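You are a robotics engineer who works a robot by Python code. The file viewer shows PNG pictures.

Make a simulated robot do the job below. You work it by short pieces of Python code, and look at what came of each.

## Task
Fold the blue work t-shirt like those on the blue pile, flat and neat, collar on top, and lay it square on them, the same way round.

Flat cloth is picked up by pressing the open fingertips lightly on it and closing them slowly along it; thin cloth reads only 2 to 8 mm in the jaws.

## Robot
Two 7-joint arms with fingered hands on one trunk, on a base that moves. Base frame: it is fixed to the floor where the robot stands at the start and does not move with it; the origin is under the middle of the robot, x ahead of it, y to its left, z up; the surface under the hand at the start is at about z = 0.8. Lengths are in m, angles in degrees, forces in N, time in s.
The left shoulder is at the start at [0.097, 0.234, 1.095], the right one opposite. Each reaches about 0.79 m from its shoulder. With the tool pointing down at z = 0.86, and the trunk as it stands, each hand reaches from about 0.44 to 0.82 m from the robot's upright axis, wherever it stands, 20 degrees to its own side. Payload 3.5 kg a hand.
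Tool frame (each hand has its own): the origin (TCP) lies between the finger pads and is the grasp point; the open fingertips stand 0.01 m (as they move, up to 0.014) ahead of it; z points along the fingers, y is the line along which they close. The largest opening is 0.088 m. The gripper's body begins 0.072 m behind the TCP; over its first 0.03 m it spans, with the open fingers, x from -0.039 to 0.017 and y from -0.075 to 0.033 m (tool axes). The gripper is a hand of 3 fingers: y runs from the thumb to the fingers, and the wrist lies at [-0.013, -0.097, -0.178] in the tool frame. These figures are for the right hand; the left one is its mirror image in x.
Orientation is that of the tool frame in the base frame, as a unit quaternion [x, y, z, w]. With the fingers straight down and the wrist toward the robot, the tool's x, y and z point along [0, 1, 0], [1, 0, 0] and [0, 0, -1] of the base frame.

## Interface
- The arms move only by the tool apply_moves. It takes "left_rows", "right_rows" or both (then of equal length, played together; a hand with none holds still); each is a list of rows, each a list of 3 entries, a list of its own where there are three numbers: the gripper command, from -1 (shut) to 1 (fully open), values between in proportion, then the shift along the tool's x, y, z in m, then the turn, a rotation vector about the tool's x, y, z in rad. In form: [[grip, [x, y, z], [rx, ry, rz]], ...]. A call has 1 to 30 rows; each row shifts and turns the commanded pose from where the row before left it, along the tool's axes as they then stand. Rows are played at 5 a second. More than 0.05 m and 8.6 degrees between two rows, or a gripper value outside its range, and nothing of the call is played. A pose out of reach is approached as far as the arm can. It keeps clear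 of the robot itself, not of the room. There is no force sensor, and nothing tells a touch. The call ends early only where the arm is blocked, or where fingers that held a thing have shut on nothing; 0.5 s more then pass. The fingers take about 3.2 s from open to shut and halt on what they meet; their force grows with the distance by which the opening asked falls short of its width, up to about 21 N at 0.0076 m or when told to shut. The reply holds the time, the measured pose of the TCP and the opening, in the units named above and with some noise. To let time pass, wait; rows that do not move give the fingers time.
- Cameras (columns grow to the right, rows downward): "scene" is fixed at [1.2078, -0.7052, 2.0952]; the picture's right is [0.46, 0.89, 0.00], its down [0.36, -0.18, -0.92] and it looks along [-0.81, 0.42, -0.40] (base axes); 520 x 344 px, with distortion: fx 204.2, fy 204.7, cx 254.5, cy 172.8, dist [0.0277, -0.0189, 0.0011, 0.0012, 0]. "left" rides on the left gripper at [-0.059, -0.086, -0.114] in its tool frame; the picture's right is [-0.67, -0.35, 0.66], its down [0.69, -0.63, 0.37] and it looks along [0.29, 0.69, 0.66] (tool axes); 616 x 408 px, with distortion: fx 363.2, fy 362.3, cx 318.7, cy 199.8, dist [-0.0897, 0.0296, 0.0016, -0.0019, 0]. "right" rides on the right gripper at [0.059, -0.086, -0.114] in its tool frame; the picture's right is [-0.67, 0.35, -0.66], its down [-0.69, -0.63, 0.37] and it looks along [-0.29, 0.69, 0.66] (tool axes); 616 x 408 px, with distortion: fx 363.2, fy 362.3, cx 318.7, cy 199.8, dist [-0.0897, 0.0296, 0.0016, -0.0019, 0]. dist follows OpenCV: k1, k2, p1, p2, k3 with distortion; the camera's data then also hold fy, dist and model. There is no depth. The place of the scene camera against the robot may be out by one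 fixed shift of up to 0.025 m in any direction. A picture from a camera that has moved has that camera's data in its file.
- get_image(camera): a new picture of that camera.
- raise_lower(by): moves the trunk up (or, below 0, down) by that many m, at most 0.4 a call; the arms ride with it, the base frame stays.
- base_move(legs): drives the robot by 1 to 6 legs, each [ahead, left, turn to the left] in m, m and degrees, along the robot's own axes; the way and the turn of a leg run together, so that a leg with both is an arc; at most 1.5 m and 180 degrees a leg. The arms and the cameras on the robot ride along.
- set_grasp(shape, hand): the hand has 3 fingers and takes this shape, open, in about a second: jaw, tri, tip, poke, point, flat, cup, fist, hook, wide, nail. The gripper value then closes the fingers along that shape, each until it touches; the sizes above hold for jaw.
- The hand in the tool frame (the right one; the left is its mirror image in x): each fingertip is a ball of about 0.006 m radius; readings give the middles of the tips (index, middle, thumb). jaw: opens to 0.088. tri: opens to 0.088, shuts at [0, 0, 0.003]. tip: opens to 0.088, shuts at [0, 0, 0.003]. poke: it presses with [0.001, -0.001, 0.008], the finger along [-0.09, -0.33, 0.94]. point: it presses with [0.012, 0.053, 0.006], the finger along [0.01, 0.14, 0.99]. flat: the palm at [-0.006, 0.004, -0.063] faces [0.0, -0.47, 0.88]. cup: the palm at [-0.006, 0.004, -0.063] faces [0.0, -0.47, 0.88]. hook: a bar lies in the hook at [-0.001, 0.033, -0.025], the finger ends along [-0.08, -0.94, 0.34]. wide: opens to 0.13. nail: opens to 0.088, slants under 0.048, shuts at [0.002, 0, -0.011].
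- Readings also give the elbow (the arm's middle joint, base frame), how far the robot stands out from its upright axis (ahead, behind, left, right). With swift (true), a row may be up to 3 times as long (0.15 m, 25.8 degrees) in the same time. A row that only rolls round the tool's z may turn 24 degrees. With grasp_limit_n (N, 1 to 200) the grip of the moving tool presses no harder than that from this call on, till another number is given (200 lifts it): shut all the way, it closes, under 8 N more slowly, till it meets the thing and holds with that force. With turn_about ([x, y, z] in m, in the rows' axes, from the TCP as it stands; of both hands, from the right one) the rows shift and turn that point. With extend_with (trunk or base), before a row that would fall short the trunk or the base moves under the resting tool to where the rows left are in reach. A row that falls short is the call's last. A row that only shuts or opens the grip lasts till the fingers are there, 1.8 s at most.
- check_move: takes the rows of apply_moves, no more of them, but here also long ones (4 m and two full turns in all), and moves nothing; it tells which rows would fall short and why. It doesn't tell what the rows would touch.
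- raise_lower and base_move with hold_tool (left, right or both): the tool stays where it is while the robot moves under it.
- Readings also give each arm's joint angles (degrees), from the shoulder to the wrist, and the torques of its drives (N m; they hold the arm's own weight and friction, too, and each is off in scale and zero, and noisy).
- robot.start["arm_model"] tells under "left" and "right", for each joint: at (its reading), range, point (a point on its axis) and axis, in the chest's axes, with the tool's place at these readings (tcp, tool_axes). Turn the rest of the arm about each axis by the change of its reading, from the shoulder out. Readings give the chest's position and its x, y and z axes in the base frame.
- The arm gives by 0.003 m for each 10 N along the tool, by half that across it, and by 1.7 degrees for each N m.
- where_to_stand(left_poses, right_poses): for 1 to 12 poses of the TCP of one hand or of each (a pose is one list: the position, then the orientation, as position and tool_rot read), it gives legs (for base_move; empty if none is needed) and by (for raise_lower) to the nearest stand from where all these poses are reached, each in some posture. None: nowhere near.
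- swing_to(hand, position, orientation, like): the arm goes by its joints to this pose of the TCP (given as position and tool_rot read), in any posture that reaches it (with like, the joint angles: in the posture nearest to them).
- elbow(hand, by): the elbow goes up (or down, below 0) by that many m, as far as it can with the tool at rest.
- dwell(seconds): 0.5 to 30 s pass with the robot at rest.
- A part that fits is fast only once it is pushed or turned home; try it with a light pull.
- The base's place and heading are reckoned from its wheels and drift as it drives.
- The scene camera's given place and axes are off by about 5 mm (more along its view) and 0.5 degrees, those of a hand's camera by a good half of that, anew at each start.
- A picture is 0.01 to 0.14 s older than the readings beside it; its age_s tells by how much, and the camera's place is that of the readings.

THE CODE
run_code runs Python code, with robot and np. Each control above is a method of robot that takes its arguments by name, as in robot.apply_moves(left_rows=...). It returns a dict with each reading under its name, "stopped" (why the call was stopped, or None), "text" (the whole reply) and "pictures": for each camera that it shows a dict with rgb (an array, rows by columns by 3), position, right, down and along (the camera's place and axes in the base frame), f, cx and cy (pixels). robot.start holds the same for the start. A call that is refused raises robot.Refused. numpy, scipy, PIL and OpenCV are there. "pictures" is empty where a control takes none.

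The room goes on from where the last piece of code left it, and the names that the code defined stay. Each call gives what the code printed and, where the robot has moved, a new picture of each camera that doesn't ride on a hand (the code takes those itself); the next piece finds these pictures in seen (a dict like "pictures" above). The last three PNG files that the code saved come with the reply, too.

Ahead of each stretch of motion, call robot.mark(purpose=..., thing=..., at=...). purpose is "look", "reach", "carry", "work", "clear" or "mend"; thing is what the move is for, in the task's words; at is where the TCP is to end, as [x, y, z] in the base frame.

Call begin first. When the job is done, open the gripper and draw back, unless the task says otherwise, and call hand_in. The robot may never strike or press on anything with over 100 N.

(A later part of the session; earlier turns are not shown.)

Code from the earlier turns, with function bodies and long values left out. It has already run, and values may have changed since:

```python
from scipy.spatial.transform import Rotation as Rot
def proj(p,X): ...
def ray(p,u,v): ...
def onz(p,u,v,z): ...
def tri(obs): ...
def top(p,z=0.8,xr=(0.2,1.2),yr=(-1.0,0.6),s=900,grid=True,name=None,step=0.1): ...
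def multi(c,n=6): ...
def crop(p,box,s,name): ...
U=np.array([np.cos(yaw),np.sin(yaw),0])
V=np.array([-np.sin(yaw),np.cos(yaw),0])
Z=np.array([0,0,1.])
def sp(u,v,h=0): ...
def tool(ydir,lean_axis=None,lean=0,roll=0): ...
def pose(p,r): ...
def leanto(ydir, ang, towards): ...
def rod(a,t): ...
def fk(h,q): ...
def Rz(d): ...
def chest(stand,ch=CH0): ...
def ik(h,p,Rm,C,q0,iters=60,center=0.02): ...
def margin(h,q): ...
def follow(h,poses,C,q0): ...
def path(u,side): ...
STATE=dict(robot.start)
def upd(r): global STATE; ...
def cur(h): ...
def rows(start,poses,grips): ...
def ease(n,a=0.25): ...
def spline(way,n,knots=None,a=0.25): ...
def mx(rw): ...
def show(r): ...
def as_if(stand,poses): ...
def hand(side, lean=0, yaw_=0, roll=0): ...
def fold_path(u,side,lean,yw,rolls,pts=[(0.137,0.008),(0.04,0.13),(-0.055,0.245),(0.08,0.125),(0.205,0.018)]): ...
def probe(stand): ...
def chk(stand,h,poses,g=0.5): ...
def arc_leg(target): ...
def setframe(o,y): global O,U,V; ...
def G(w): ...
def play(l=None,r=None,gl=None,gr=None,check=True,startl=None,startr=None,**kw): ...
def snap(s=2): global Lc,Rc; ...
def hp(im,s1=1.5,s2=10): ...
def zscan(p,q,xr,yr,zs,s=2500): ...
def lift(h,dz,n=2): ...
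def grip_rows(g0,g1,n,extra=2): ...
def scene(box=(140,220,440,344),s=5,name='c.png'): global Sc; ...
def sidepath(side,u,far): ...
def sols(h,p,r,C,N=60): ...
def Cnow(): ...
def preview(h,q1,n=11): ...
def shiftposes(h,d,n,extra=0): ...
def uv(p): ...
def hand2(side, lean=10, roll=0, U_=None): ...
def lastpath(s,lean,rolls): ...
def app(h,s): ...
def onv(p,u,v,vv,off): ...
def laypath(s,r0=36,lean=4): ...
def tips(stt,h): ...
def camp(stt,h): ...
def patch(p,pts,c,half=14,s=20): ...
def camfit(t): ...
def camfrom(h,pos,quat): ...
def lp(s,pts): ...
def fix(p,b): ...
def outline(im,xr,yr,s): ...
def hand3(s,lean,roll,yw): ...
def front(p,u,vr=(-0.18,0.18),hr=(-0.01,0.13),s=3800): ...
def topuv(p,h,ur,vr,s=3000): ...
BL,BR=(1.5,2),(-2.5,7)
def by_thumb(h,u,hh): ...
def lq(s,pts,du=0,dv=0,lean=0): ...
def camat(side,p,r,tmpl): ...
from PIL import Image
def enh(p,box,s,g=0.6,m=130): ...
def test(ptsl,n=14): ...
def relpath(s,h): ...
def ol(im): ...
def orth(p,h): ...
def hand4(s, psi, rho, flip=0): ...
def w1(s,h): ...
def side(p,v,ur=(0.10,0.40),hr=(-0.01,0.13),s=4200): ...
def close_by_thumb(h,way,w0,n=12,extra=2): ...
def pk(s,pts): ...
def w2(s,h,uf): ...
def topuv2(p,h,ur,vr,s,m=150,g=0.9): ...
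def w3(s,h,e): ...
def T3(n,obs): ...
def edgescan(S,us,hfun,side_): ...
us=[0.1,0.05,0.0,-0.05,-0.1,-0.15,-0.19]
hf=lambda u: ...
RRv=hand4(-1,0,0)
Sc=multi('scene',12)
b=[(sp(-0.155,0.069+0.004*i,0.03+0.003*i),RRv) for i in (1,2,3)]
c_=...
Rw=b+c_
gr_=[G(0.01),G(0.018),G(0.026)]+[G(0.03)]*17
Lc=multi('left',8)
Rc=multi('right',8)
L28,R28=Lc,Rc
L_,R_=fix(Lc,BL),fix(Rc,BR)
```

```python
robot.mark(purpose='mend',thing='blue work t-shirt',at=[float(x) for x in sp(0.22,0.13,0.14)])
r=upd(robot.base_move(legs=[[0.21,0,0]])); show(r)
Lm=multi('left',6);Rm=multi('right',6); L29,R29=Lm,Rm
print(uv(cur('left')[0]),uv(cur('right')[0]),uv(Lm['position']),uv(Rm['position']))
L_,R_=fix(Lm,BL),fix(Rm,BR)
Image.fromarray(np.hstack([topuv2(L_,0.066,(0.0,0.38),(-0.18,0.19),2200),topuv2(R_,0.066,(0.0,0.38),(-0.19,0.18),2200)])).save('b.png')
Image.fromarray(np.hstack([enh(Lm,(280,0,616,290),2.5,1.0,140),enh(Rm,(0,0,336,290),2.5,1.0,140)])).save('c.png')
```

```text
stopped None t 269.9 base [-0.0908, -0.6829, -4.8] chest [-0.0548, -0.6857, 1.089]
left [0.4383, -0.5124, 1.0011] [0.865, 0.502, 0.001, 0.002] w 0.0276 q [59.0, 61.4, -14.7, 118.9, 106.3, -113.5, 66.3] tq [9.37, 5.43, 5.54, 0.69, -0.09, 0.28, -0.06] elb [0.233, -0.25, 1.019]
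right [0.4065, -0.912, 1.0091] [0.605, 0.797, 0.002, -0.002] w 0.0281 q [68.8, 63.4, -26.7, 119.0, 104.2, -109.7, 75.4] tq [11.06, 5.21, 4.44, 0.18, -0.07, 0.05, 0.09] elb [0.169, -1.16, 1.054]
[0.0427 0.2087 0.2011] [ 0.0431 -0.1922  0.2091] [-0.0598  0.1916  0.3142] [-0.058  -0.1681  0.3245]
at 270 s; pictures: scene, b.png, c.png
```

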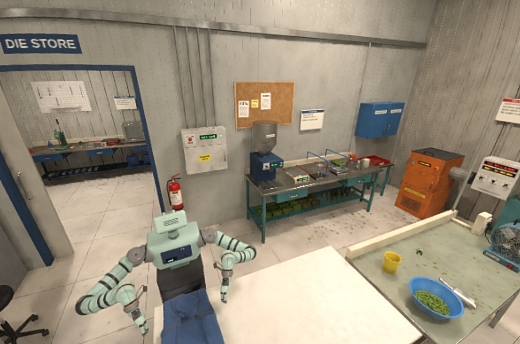

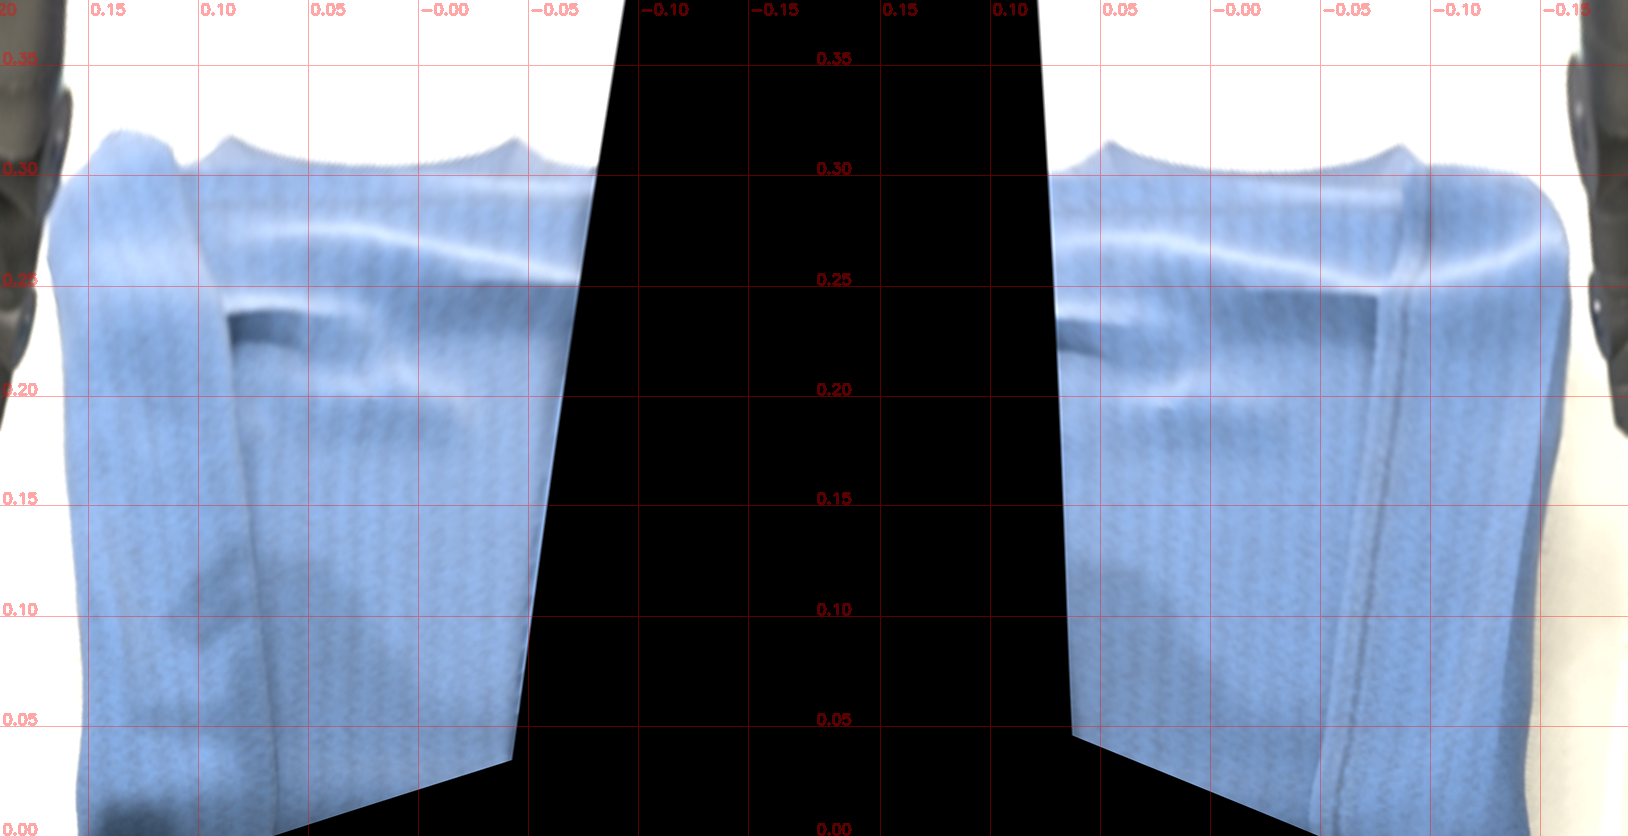

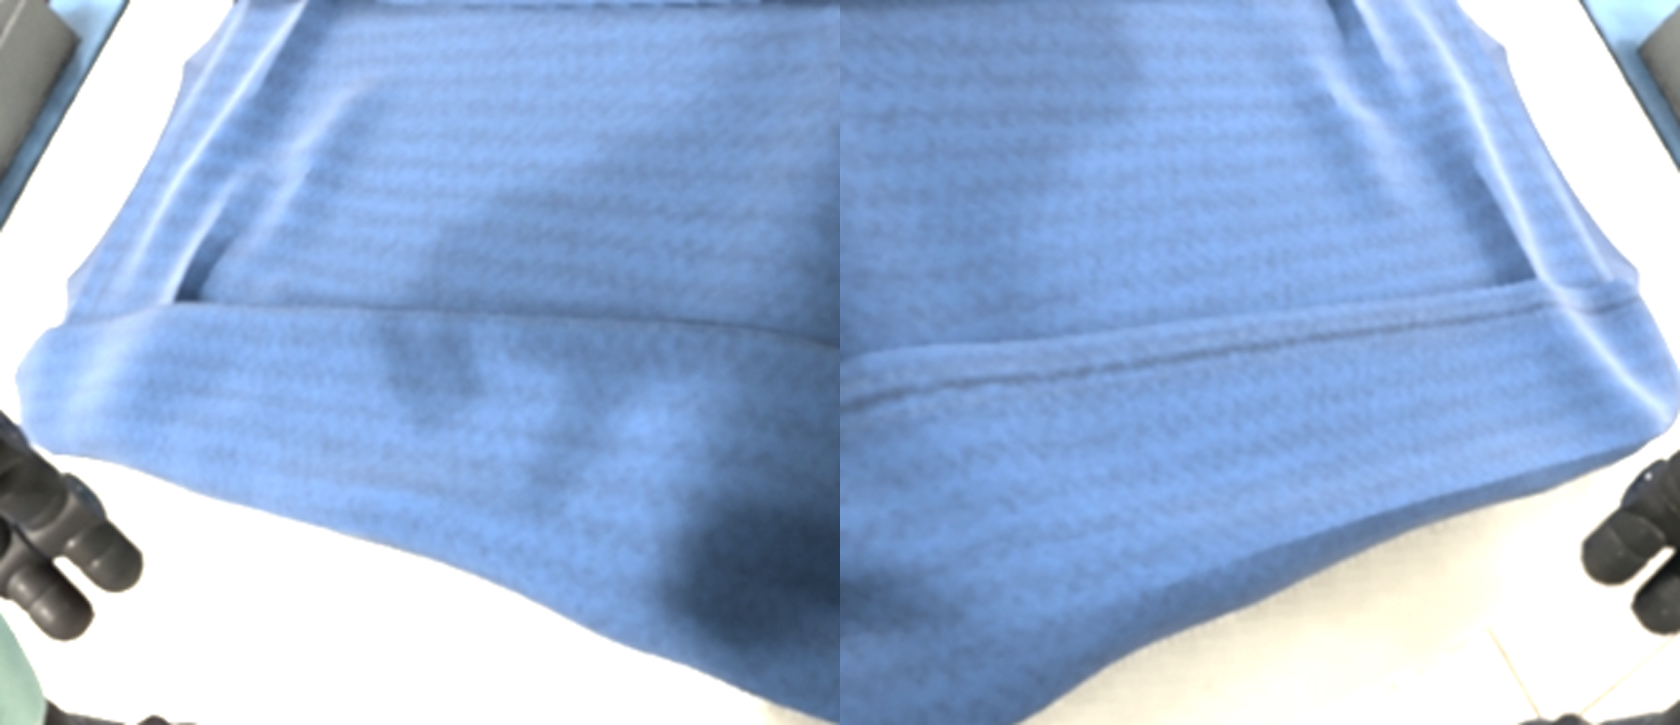

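```python
def pix(p,u,v,h): return proj(p,sp(u,v,h))
def T4(n,obs):  # obs: (picture, u, v) as read from a h=0.066 top view
    X,e=tri([(p,*pix(p,u,v,0.066)) for p,u,v in obs]); print(n,uv(X),[x.tolist() for x in e])
a8,b8,a9,b9=fix(L28,BL),fix(R28,BR),fix(L29,BL),fix(R29,BR)
T4('pile collar tip L',[(a9,0.318,0.085),(b9,0.3155,0.046)])
T4('pile collar tip R',[(a9,0.317,-0.044),(b9,0.314,-0.086)])
T4('L ruck x flap edge',[(a8,0.237,0.086),(a9,0.2365,0.087)])
T4('R ruck x flap edge',[(b8,0.245,-0.079),(b9,0.246,-0.076),(a8,0.249,-0.078)])
T4('L flap end',[(a8,0.311,0.13),(a9,0.320,0.132)])
T4('R flap end inner',[(b8,0.301,-0.095),(b9,0.305,-0.097),(a8,0.307,-0.09)])
T4('ruck crest mid',[(a9,0.275,0.025),(b9,0.272,0.022)])
T4('R crest outer',[(b8,0.27,-0.15),(b9,0.272,-0.153)])
def w4(s,h,e): return spline([cur(h),(sp(0.17,s*0.17,0.17),hand4(s,50,10)),(sp(*e),hand4(s,38,22))],12)
Lw=w4(1,'left',(0.275,0.128,0.105));Rw=w4(-1,'right',(0.272,-0.115,0.105))
print(robot.check_move(left_rows=rows(cur('left'),Lw,0),right_rows=rows(cur('right'),Rw,0))['text'])
for ps,rh in((30,15),(38,20),(45,20),(55,20)):
    print(ps,rh,[robot.check_move(**{h+'_rows':rows(cur(h),W+spline([W[-1],(sp(0.283,s*0.12,0.066),hand4(s,ps,rh)),(sp(0.297,s*0.075,0.075),hand4(s,ps,rh))],8),0)})['text'].split('\n')[0][:100] for s,h,W in((1,'left',Lw),(-1,'right',Rw))])
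```

```text
pile collar tip L [0.3621 0.0723 0.0354] [[0.9, 0.5], [0.8, -0.6]]
pile collar tip R [ 0.3653 -0.0748  0.0323] [[1.0, 0.5], [0.9, -0.6]]
L ruck x flap edge [0.2369 0.0865 0.0659] [[-0.1, 0.3], [0.1, -0.4]]
R ruck x flap edge [ 0.2465 -0.0772  0.0661] [[-0.1, -1.1], [0.9, 0.8], [0.7, 0.2]]
L flap end [0.3398 0.1279 0.0533] [[-0.2, 0.6], [0.2, -0.8]]
R flap end inner [ 0.314  -0.0942  0.0609] [[0.7, 0.2], [0.3, -1.2], [1.0, 0.5]]
ruck crest mid [0.2762 0.0241 0.0639] [[0.7, 0.4], [0.7, -0.5]]
R crest outer [ 0.2754 -0.1514  0.0633] [[0.5, 0.8], [-0.6, -1.1]]
every row is in reach
left fingertips at the last pose, as now bent (base frame): [[0.671, -0.632, 0.909], [0.684, -0.623, 0.91], [0.654, -0.596, 0.894]]
right fingertips at the last pose, as now bent (base frame): [[0.652, -0.835, 0.909], [0.662, -0.845, 0.91], [0.629, -0.867, 0.894]]
30 15 ['left hand would fall short: row 16, 17, 18, 19 (row 16: the arm is stretched; short by 0.007 m and 2', 'right hand would fall short: row 16, 17, 18, 19 (row 16: the arm is stretched; short by 0.008 m and ']
38 20 ['left hand would fall short: row 19 (row 19: the arm is stretched; short by 0.006 m and 0.0 degrees; ', 'right hand would fall short: row 18, 19 (row 18: the arm is stretched; short by 0.007 m and 0.0 degr']
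45 20 ['every row is in reach', 'every row is in reach']
55 20 ['every row is in reach', 'every row is in reach']
at 270 s; pictures: scene
```

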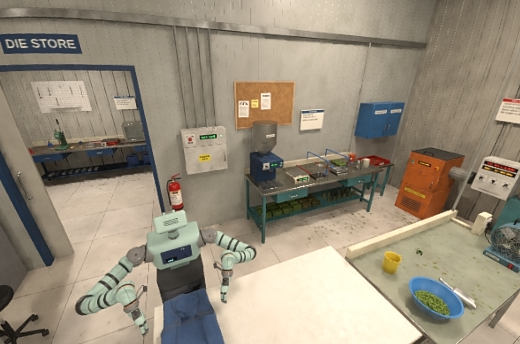

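```python
def hand5(s,psi,rho,lam):
    r_=hand4(s,psi,rho); c=[r_*Rot.from_euler('y',a,degrees=True) for a in(lam,-lam)]
    return max(c,key=lambda x:x.apply([0,0,1])@U)
for ps,rh,la_ in((50,4,8),(50,4,15),(45,4,20),(60,4,12)):
    res_=[]
    for s,h,vv in((1,'left',0.131),(-1,'right',-0.120)):
        R5=hand5(s,ps,rh,la_)
        W=spline([cur(h),(sp(0.19,s*0.16,0.16),hand5(s,(ps+65)/2,3,la_/2)),(sp(0.266,vv,0.095),R5),(sp(0.268,vv,0.068),R5)],14)
        W2=W+spline([W[-1],(sp(0.272,vv-s*0.025,0.09),R5),(sp(0.277,vv-s*0.047,0.072),R5)],8)
        res_.append((W,robot.check_move(**{h+'_rows':rows(cur(h),W2,0)})['text'].split('\n')[0][:100]))
    print(ps,rh,la_,[x[1] for x in res_])
    if all('every' in x[1] for x in res_): break
Lw,Rw=res_[0][0],res_[1][0]
robot.mark(purpose='mend',thing='blue work t-shirt',at=[float(x) for x in Lw[-1][0]])
r=play(Lw,Rw,G(0.04),G(0.04))
for h in('left','right'): print(h,[uv(t) for t in tips(STATE,h)])
Lc=multi('left',6);Rc=multi('right',6); L30,R30=Lc,Rc
Image.fromarray(enh(Lc,(230,100,616,408),3.5,0.9,150)).save('a.png'); Image.fromarray(enh(Rc,(0,100,386,408),3.5,0.9,150)).save('b.png')
```

```text
50 4 8 ['every row is in reach', 'every row is in reach']
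{'left_rows': (np.float64(0.0288), np.float64(2.0)), 'right_rows': (np.float64(0.029), np.float64(2.1))}
stopped None t 273.2 base [-0.0909, -0.6829, -4.8] chest [-0.0563, -0.6852, 1.0898]
left [0.6561, -0.6079, 0.8699] [0.918, 0.388, 0.079, 0.008] w 0.0374 q [74.6, 26.2, -23.2, 52.1, 69.9, -74.5, -0.1] tq [12.53, 2.43, 2.35, 3.1, 0.15, -0.07, -0.13] elb [0.306, -0.431, 0.99]
right [0.636, -0.858, 0.872] [0.458, 0.886, -0.002, 0.079] w 0.0393 q [78.7, 25.5, -31.0, 48.6, 73.1, -70.7, 0.9] tq [11.86, 2.35, 0.68, 1.21, 0.17, -0.4, 0.03] elb [0.264, -0.989, 1.006]
["left joints allow a turn about the tool's z of: [20.0, -90.0]", "right joints allow a turn about the tool's z of: [90.0, -20.0]"]
left [array([0.285 , 0.1113, 0.0687]), array([0.2938, 0.1219, 0.0705]), array([0.2474, 0.1471, 0.0651])]
right [array([ 0.2839, -0.0992,  0.0695]), array([ 0.2934, -0.1106,  0.0727]), array([ 0.2487, -0.1378,  0.0683])]
at 273 s; pictures: scene, a.png, b.png
```

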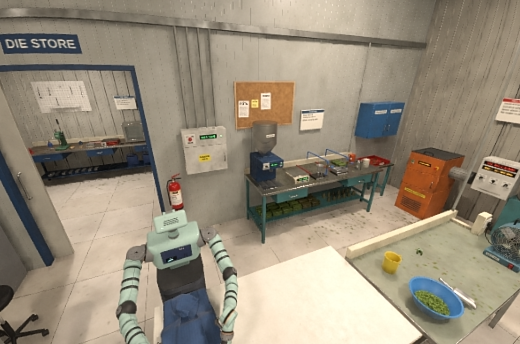

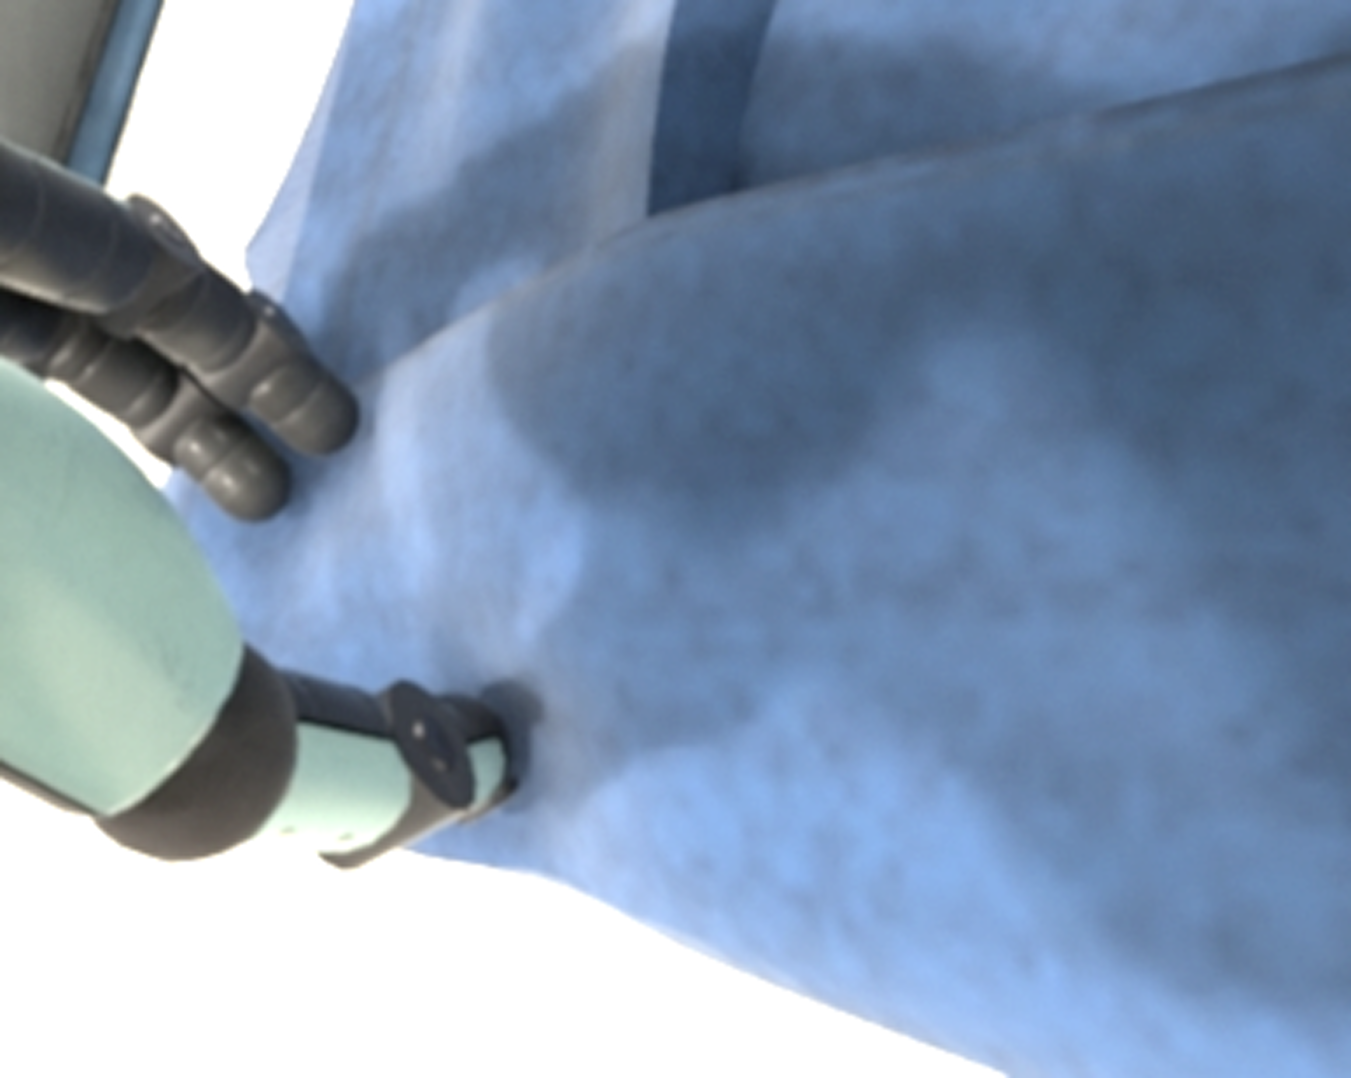

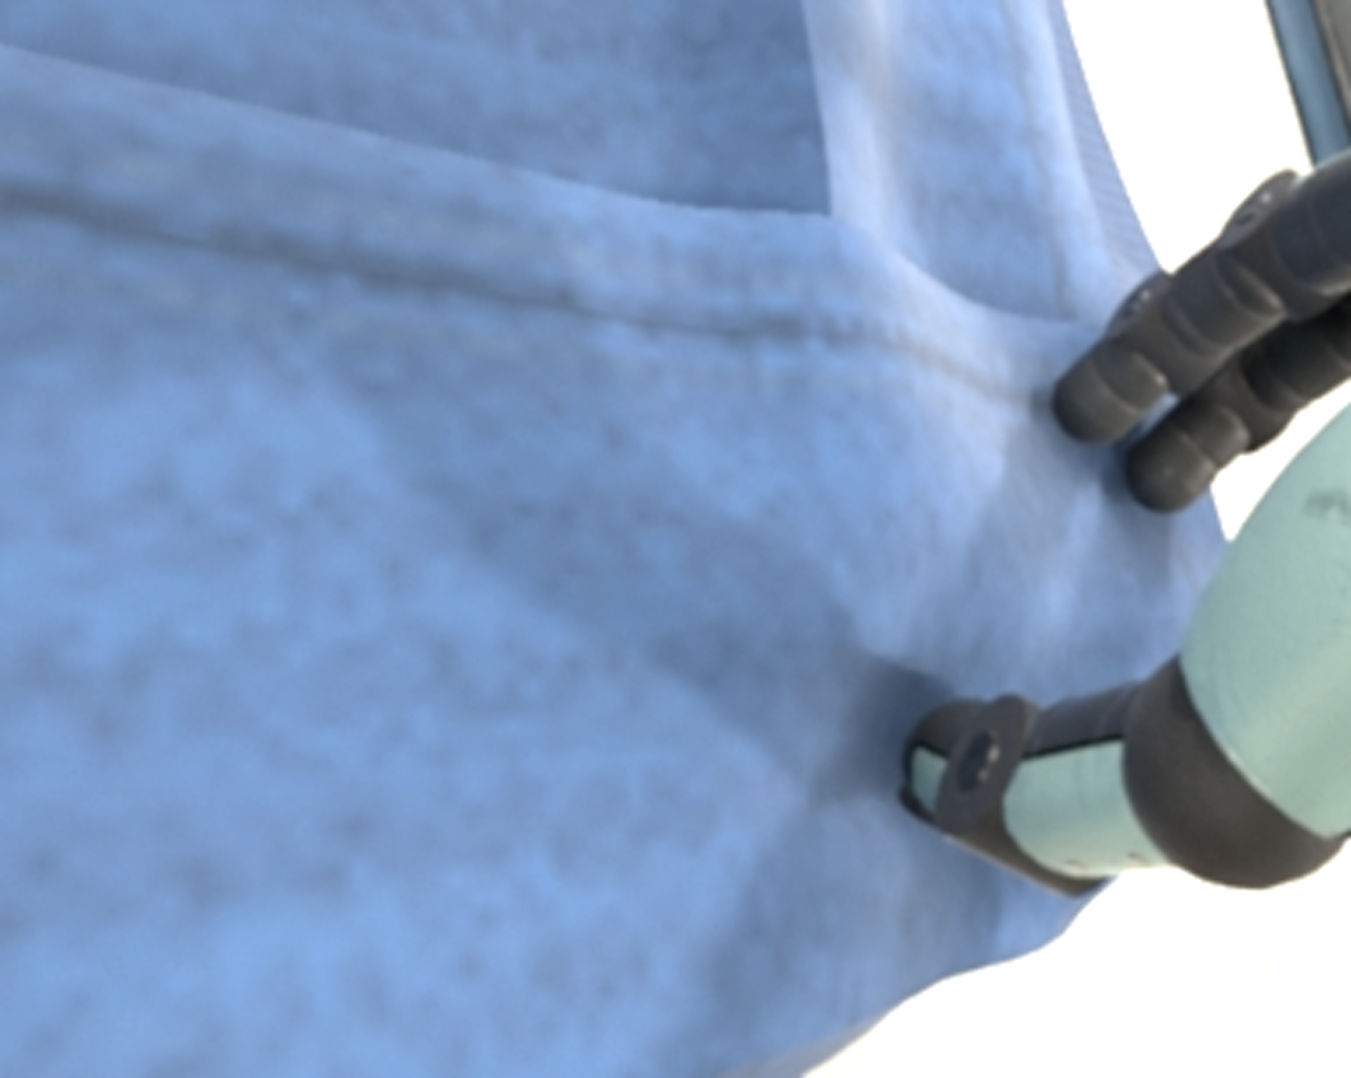

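```python
Lw=[];Rw=[];gs=[]
pl_,_=cur('left'); pr_,_=cur('right')
RL5,RR5=hand5(1,50,-4,10),hand5(-1,50,-4,10)
Lw=spline([cur('left'),(pl_+0.001*Z,RL5)],2); Rw=spline([cur('right'),(pr_-0.001*Z,RR5)],2); gs=[G(0.039)]*2
for i in range(1,12):
    t=min(1,i/9); gs.append(G(0.039*(1-t)))
    Lw.append((pl_+0.001*Z+t*(-0.004*V+0.001*Z),RL5)); Rw.append((pr_-0.001*Z+t*(0.004*V+0.001*Z),RR5))
for k in(0.1,0.35,0.65,0.9,1):
    Lw.append((Lw[12][0]+k*(0.022*Z-0.014*V),RL5)); Rw.append((Rw[12][0]+k*(0.022*Z+0.014*V),RR5)); gs.append(-1)
robot.mark(purpose='mend',thing='blue work t-shirt',at=[float(x) for x in Lw[-1][0]])
r=play(Lw,Rw,gs,gs,grasp_limit_n=14)
print(STATE['left_fingertips'],STATE['right_fingertips'])
snap()
```

```text
{'left_rows': (np.float64(0.0078), np.float64(4.3)), 'right_rows': (np.float64(0.0078), np.float64(4.1))}
stopped stopped in row 18 (left hand): the held thing left the tool; the commanded pose is now the measured one t 278.0 base [-0.0909, -0.6829, -4.8] chest [-0.0533, -0.6858, 1.0893]
left [0.6569, -0.6262, 0.8914] [0.92, 0.381, 0.066, -0.069] w 0.0 q [84.2, 22.2, -25.8, 41.7, 69.7, -83.0, 2.8] tq [16.04, 3.31, 3.29, 4.76, 0.12, 0.39, -0.08] elb [0.319, -0.469, 1.03]
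right [0.64, -0.8403, 0.8901] [0.454, 0.886, -0.069, 0.063] w 0.0091 q [87.7, 20.4, -32.9, 37.2, 73.2, -77.8, 2.4] tq [17.16, 4.01, 2.12, 3.37, 0.21, 0.25, 0.09] elb [0.279, -0.949, 1.043]
["left joints allow a turn about the tool's z of: [10.0, -80.0]", "right joints allow a turn about the tool's z of: [70.0, -10.0]", 'stopped in row 18 (left hand): the held thing left the tool; the commanded pose is now the measured one']
[[-0.0048, 0.0055, 0.0037], [0.0084, 0.0034, 0.0033], [0.0004, -0.0041, 0.0028]] [[0.0048, 0.0083, 0.0021], [-0.009, 0.0089, 0.0026], [0.0016, -0.0028, -0.0003]]
at 278 s; pictures: scene, a.png, b.png
```

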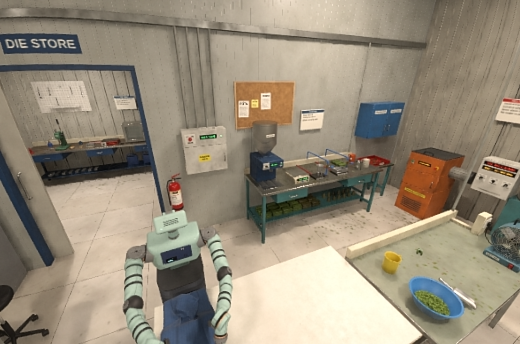

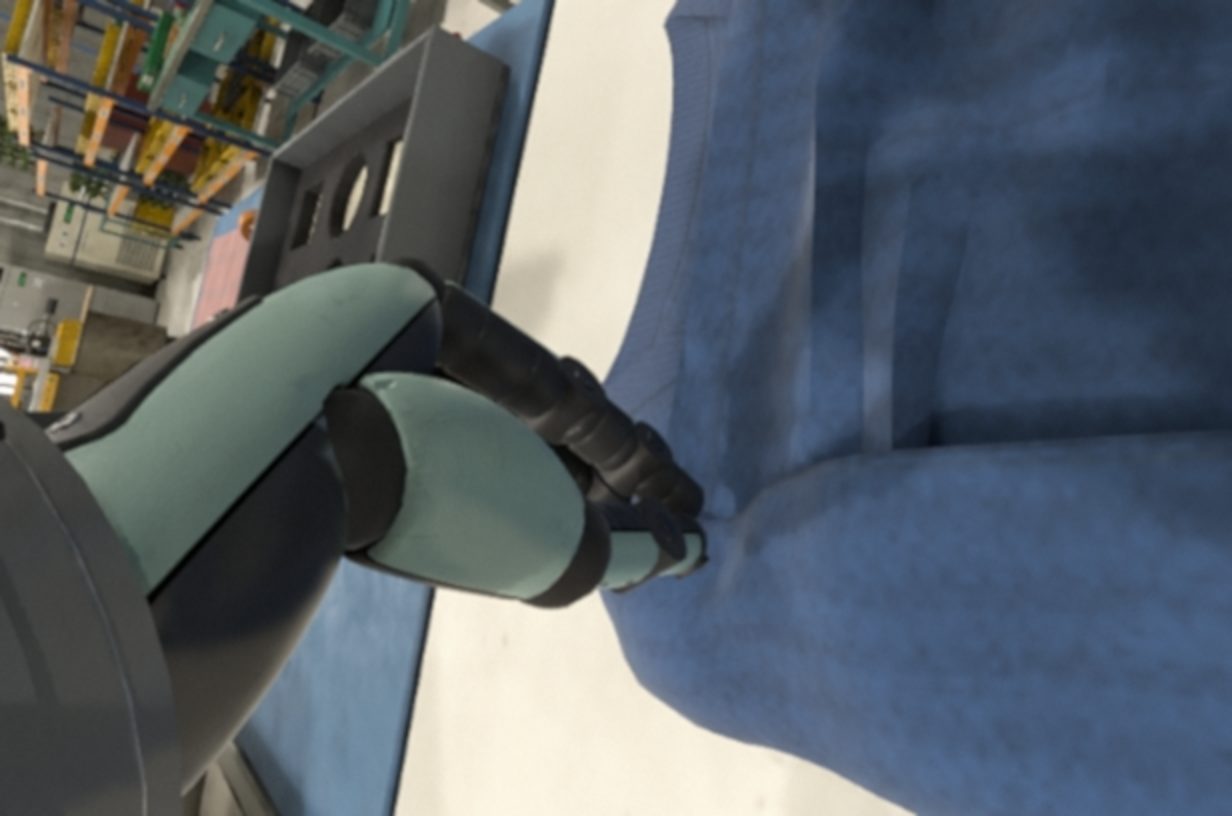

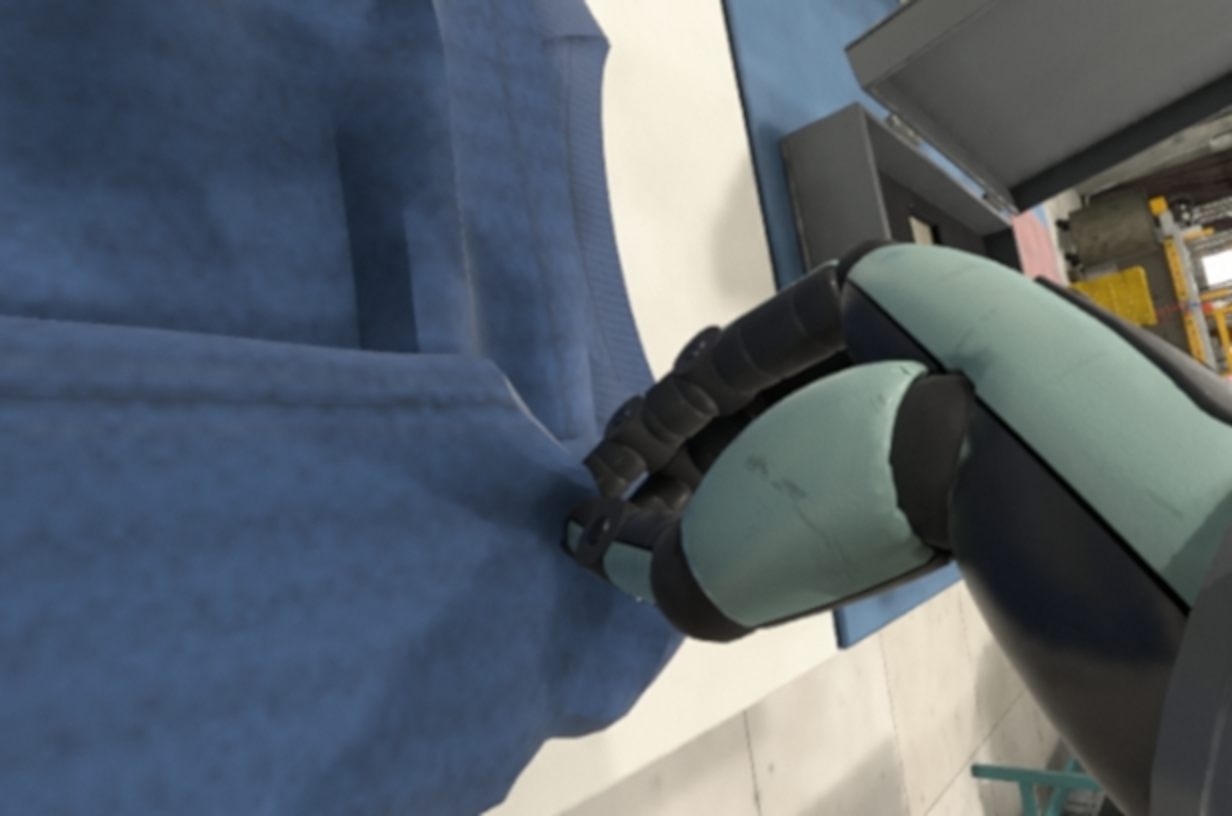

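```python
L31,R31=Lc,Rc; a1,b1=fix(Lc,BL),fix(Rc,BR)
print(uv(cur('left')[0]),uv(cur('right')[0]))
Image.fromarray(np.hstack([topuv2(a1,0.066,(0.17,0.37),(0.0,0.2),3800),topuv2(b1,0.075,(0.17,0.37),(-0.2,0.0),3800)])).save('a.png')
a0=fix(L30,BL)
T3('L ruck/edge',[(a0,230+648/3.5,100+213/3.5),(a1,890/2,448/2)])
T3('L dark foot',[(a0,230+738/3.5,100+188/3.5),(a1,936/2,443/2)])
```

```text
[0.2697 0.1128 0.0914] [ 0.27   -0.102   0.0901]
L ruck/edge [0.229  0.09   0.0761] [[-0.3, 0.1], [0.2, -0.1]]
L dark foot [0.2202 0.0881 0.0751] [[-1.7, 0.9], [1.5, -0.8]]
at 278 s; pictures: a.png
```

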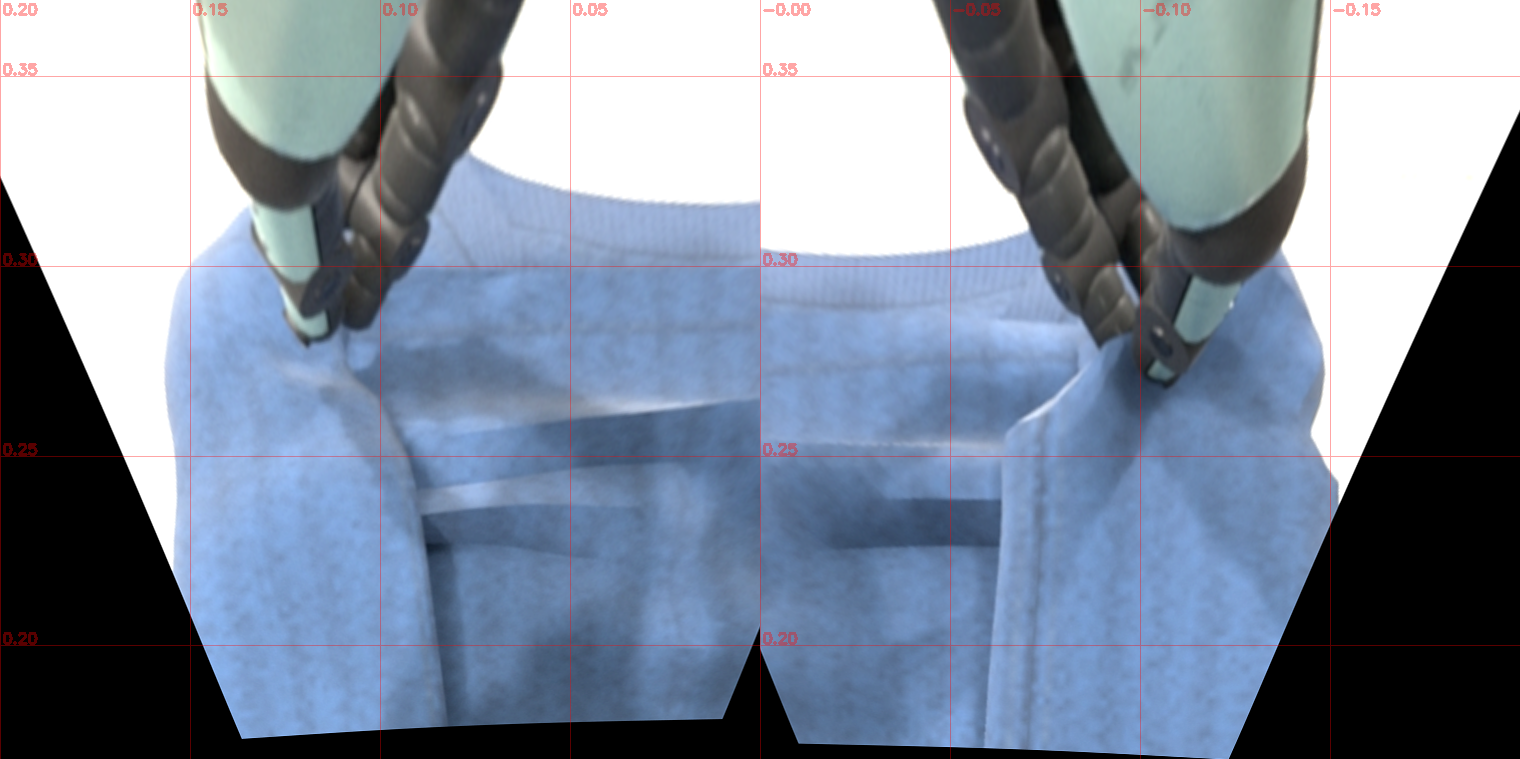

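```python
for ps,la_ in((35,10),(40,10),(45,10)):
    RL5=hand5(1,ps,-1,la_); pc=sp(0.249,0.117,0.0705)
    Lw=spline([cur('left'),(sp(0.252,0.117,0.094),RL5),(pc,RL5)],9); gs=[G(0.012),G(0.024),G(0.035),G(0.044)]+[G(0.046)]*5
    for i in range(1,13):
        t=min(1,i/10); gs.append(G(0.046*(1-t))); Lw.append((pc+t*(-0.003*V+0.0005*Z),RL5))
    for k in(0.1,0.35,0.65,0.9,1):
        Lw.append((Lw[20][0]+k*(0.018*Z-0.014*V),RL5)); gs.append(-1)
    t=robot.check_move(left_rows=rows(cur('left'),Lw,gs))['text']; print(ps,t[:150])
    if 'fall short' not in t: break
robot.mark(purpose='mend',thing='blue work t-shirt',at=[float(x) for x in Lw[-1][0]])
r=play(Lw,None,gs,None,grasp_limit_n=14)
print(STATE['left_fingertips'])
snap()
```

```text
35 every row is in reach
left fingertips at the last pose, as now bent (base frame): [[0.632, -0.643, 0.885], [0.643, -0.634, 0.887], [0.632, -0.633, 0.8
{'left_rows': (np.float64(0.0142), np.float64(2.6))}
stopped None t 284.7 base [-0.0909, -0.6829, -4.8] chest [-0.0535, -0.6857, 1.0893]
left [0.6334, -0.6369, 0.8887] [0.962, 0.261, 0.08, -0.031] w 0.0059 q [78.2, 24.1, -22.2, 51.9, 78.2, -86.0, -9.2] tq [15.46, 3.23, 3.38, 5.02, 0.15, 0.39, -0.02] elb [0.312, -0.447, 1.004]
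right [0.64, -0.8404, 0.8898] [0.454, 0.886, -0.069, 0.063] w 0.0091 q [87.7, 20.4, -32.9, 37.1, 73.2, -77.7, 2.4] tq [17.05, 3.62, 2.47, 3.79, 0.23, 0.24, 0.08] elb [0.279, -0.949, 1.043]
["left joints allow a turn about the tool's z of: [20.0, -110.0]"]
[[-0.0051, 0.0082, 0.0035], [0.0089, 0.009, 0.0023], [-0.0004, -0.0037, 0.0013]]
at 285 s; pictures: scene, a.png, b.png
```

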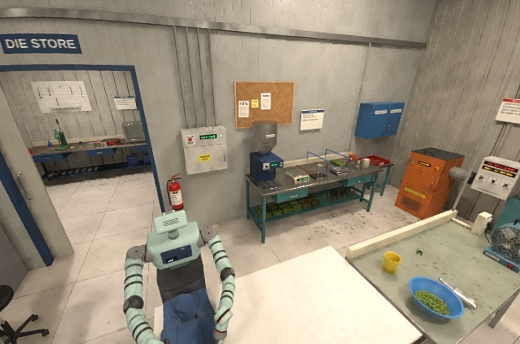

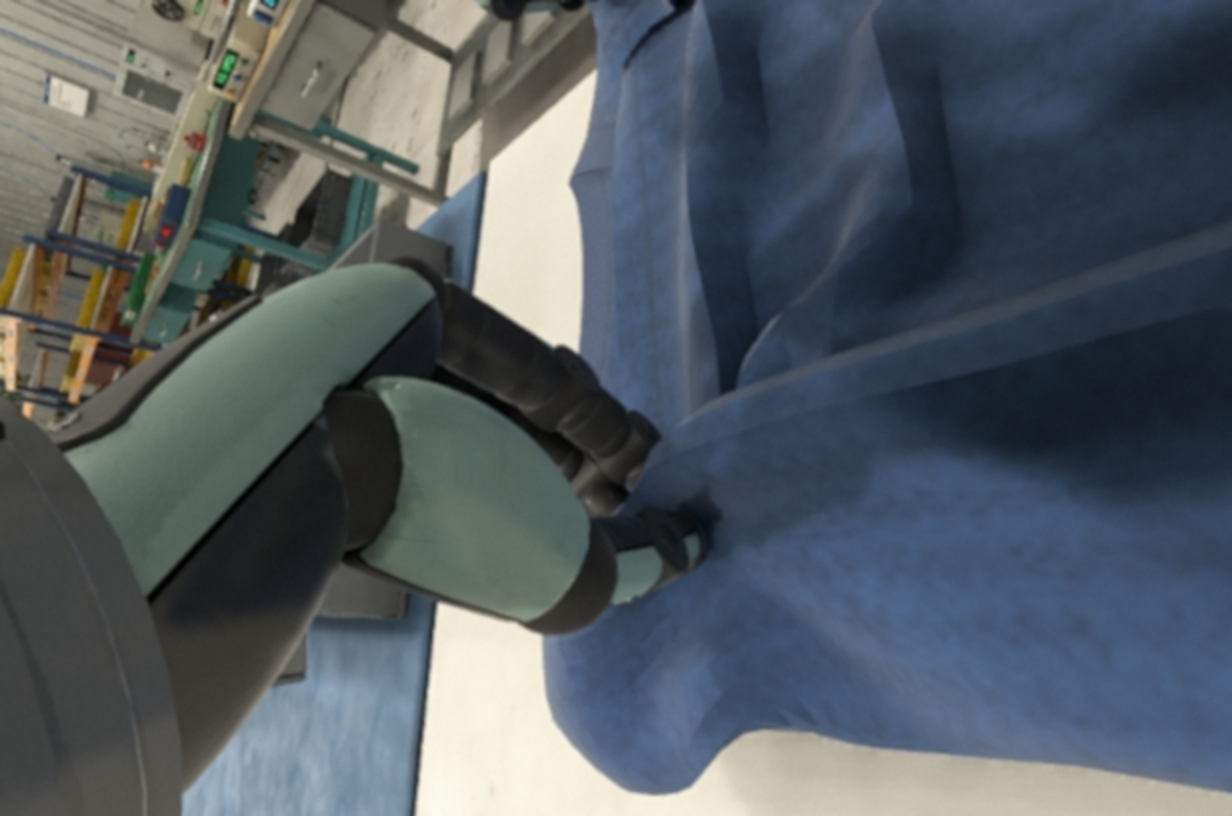

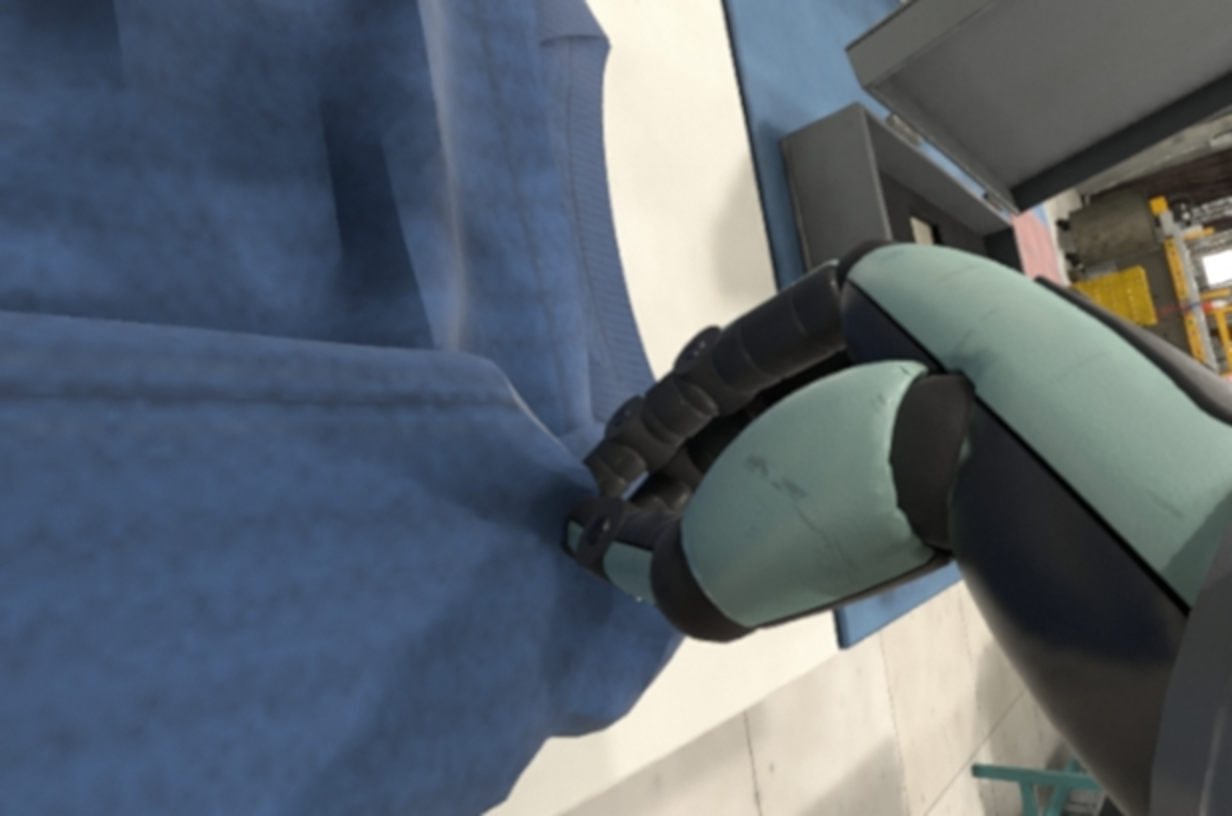

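```python
Lw=spline([cur('left'),(sp(0.257,0.085,0.092),RL5),(sp(0.266,0.072,0.083),RL5)],7)
RR6=hand5(-1,50,0,12)
Rw=spline([cur('right'),(sp(0.276,-0.085,0.092),RR6),(sp(0.283,-0.072,0.083),RR6)],7)
robot.mark(purpose='mend',thing='blue work t-shirt',at=[float(x) for x in Lw[-1][0]])
r=play(Lw,Rw,-1,-1)
snap(); a1,b1=fix(Lc,BL),fix(Rc,BR)
Image.fromarray(np.hstack([topuv2(a1,0.066,(0.15,0.37),(-0.05,0.2),3300),topuv2(b1,0.066,(0.15,0.37),(-0.2,0.05),3300)])).save('c.png')
```

```text
{'left_rows': (np.float64(0.0067), np.float64(0.1)), 'right_rows': (np.float64(0.0077), np.float64(1.2))}
stopped None t 287.4 base [-0.0909, -0.6829, -4.8] chest [-0.0534, -0.6858, 1.0893]
left [0.6498, -0.666, 0.8825] [0.961, 0.26, 0.085, -0.031] w 0.0059 q [84.3, 18.8, -23.1, 38.2, 75.1, -79.0, -15.7] tq [16.39, 3.11, 2.98, 5.38, 0.22, 0.43, -0.08] elb [0.317, -0.485, 1.027]
right [0.6539, -0.8116, 0.8832] [0.457, 0.884, -0.047, 0.091] w 0.0091 q [88.9, 16.6, -34.2, 33.0, 68.7, -69.3, 0.5] tq [17.46, 3.37, 2.24, 3.48, 0.3, 0.3, 0.1] elb [0.28, -0.927, 1.044]
["left joints allow a turn about the tool's z of: [0.0, -100.0]", "right joints allow a turn about the tool's z of: [60.0, 0.0]"]
at 287 s; pictures: scene, a.png, b.png, c.png
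```

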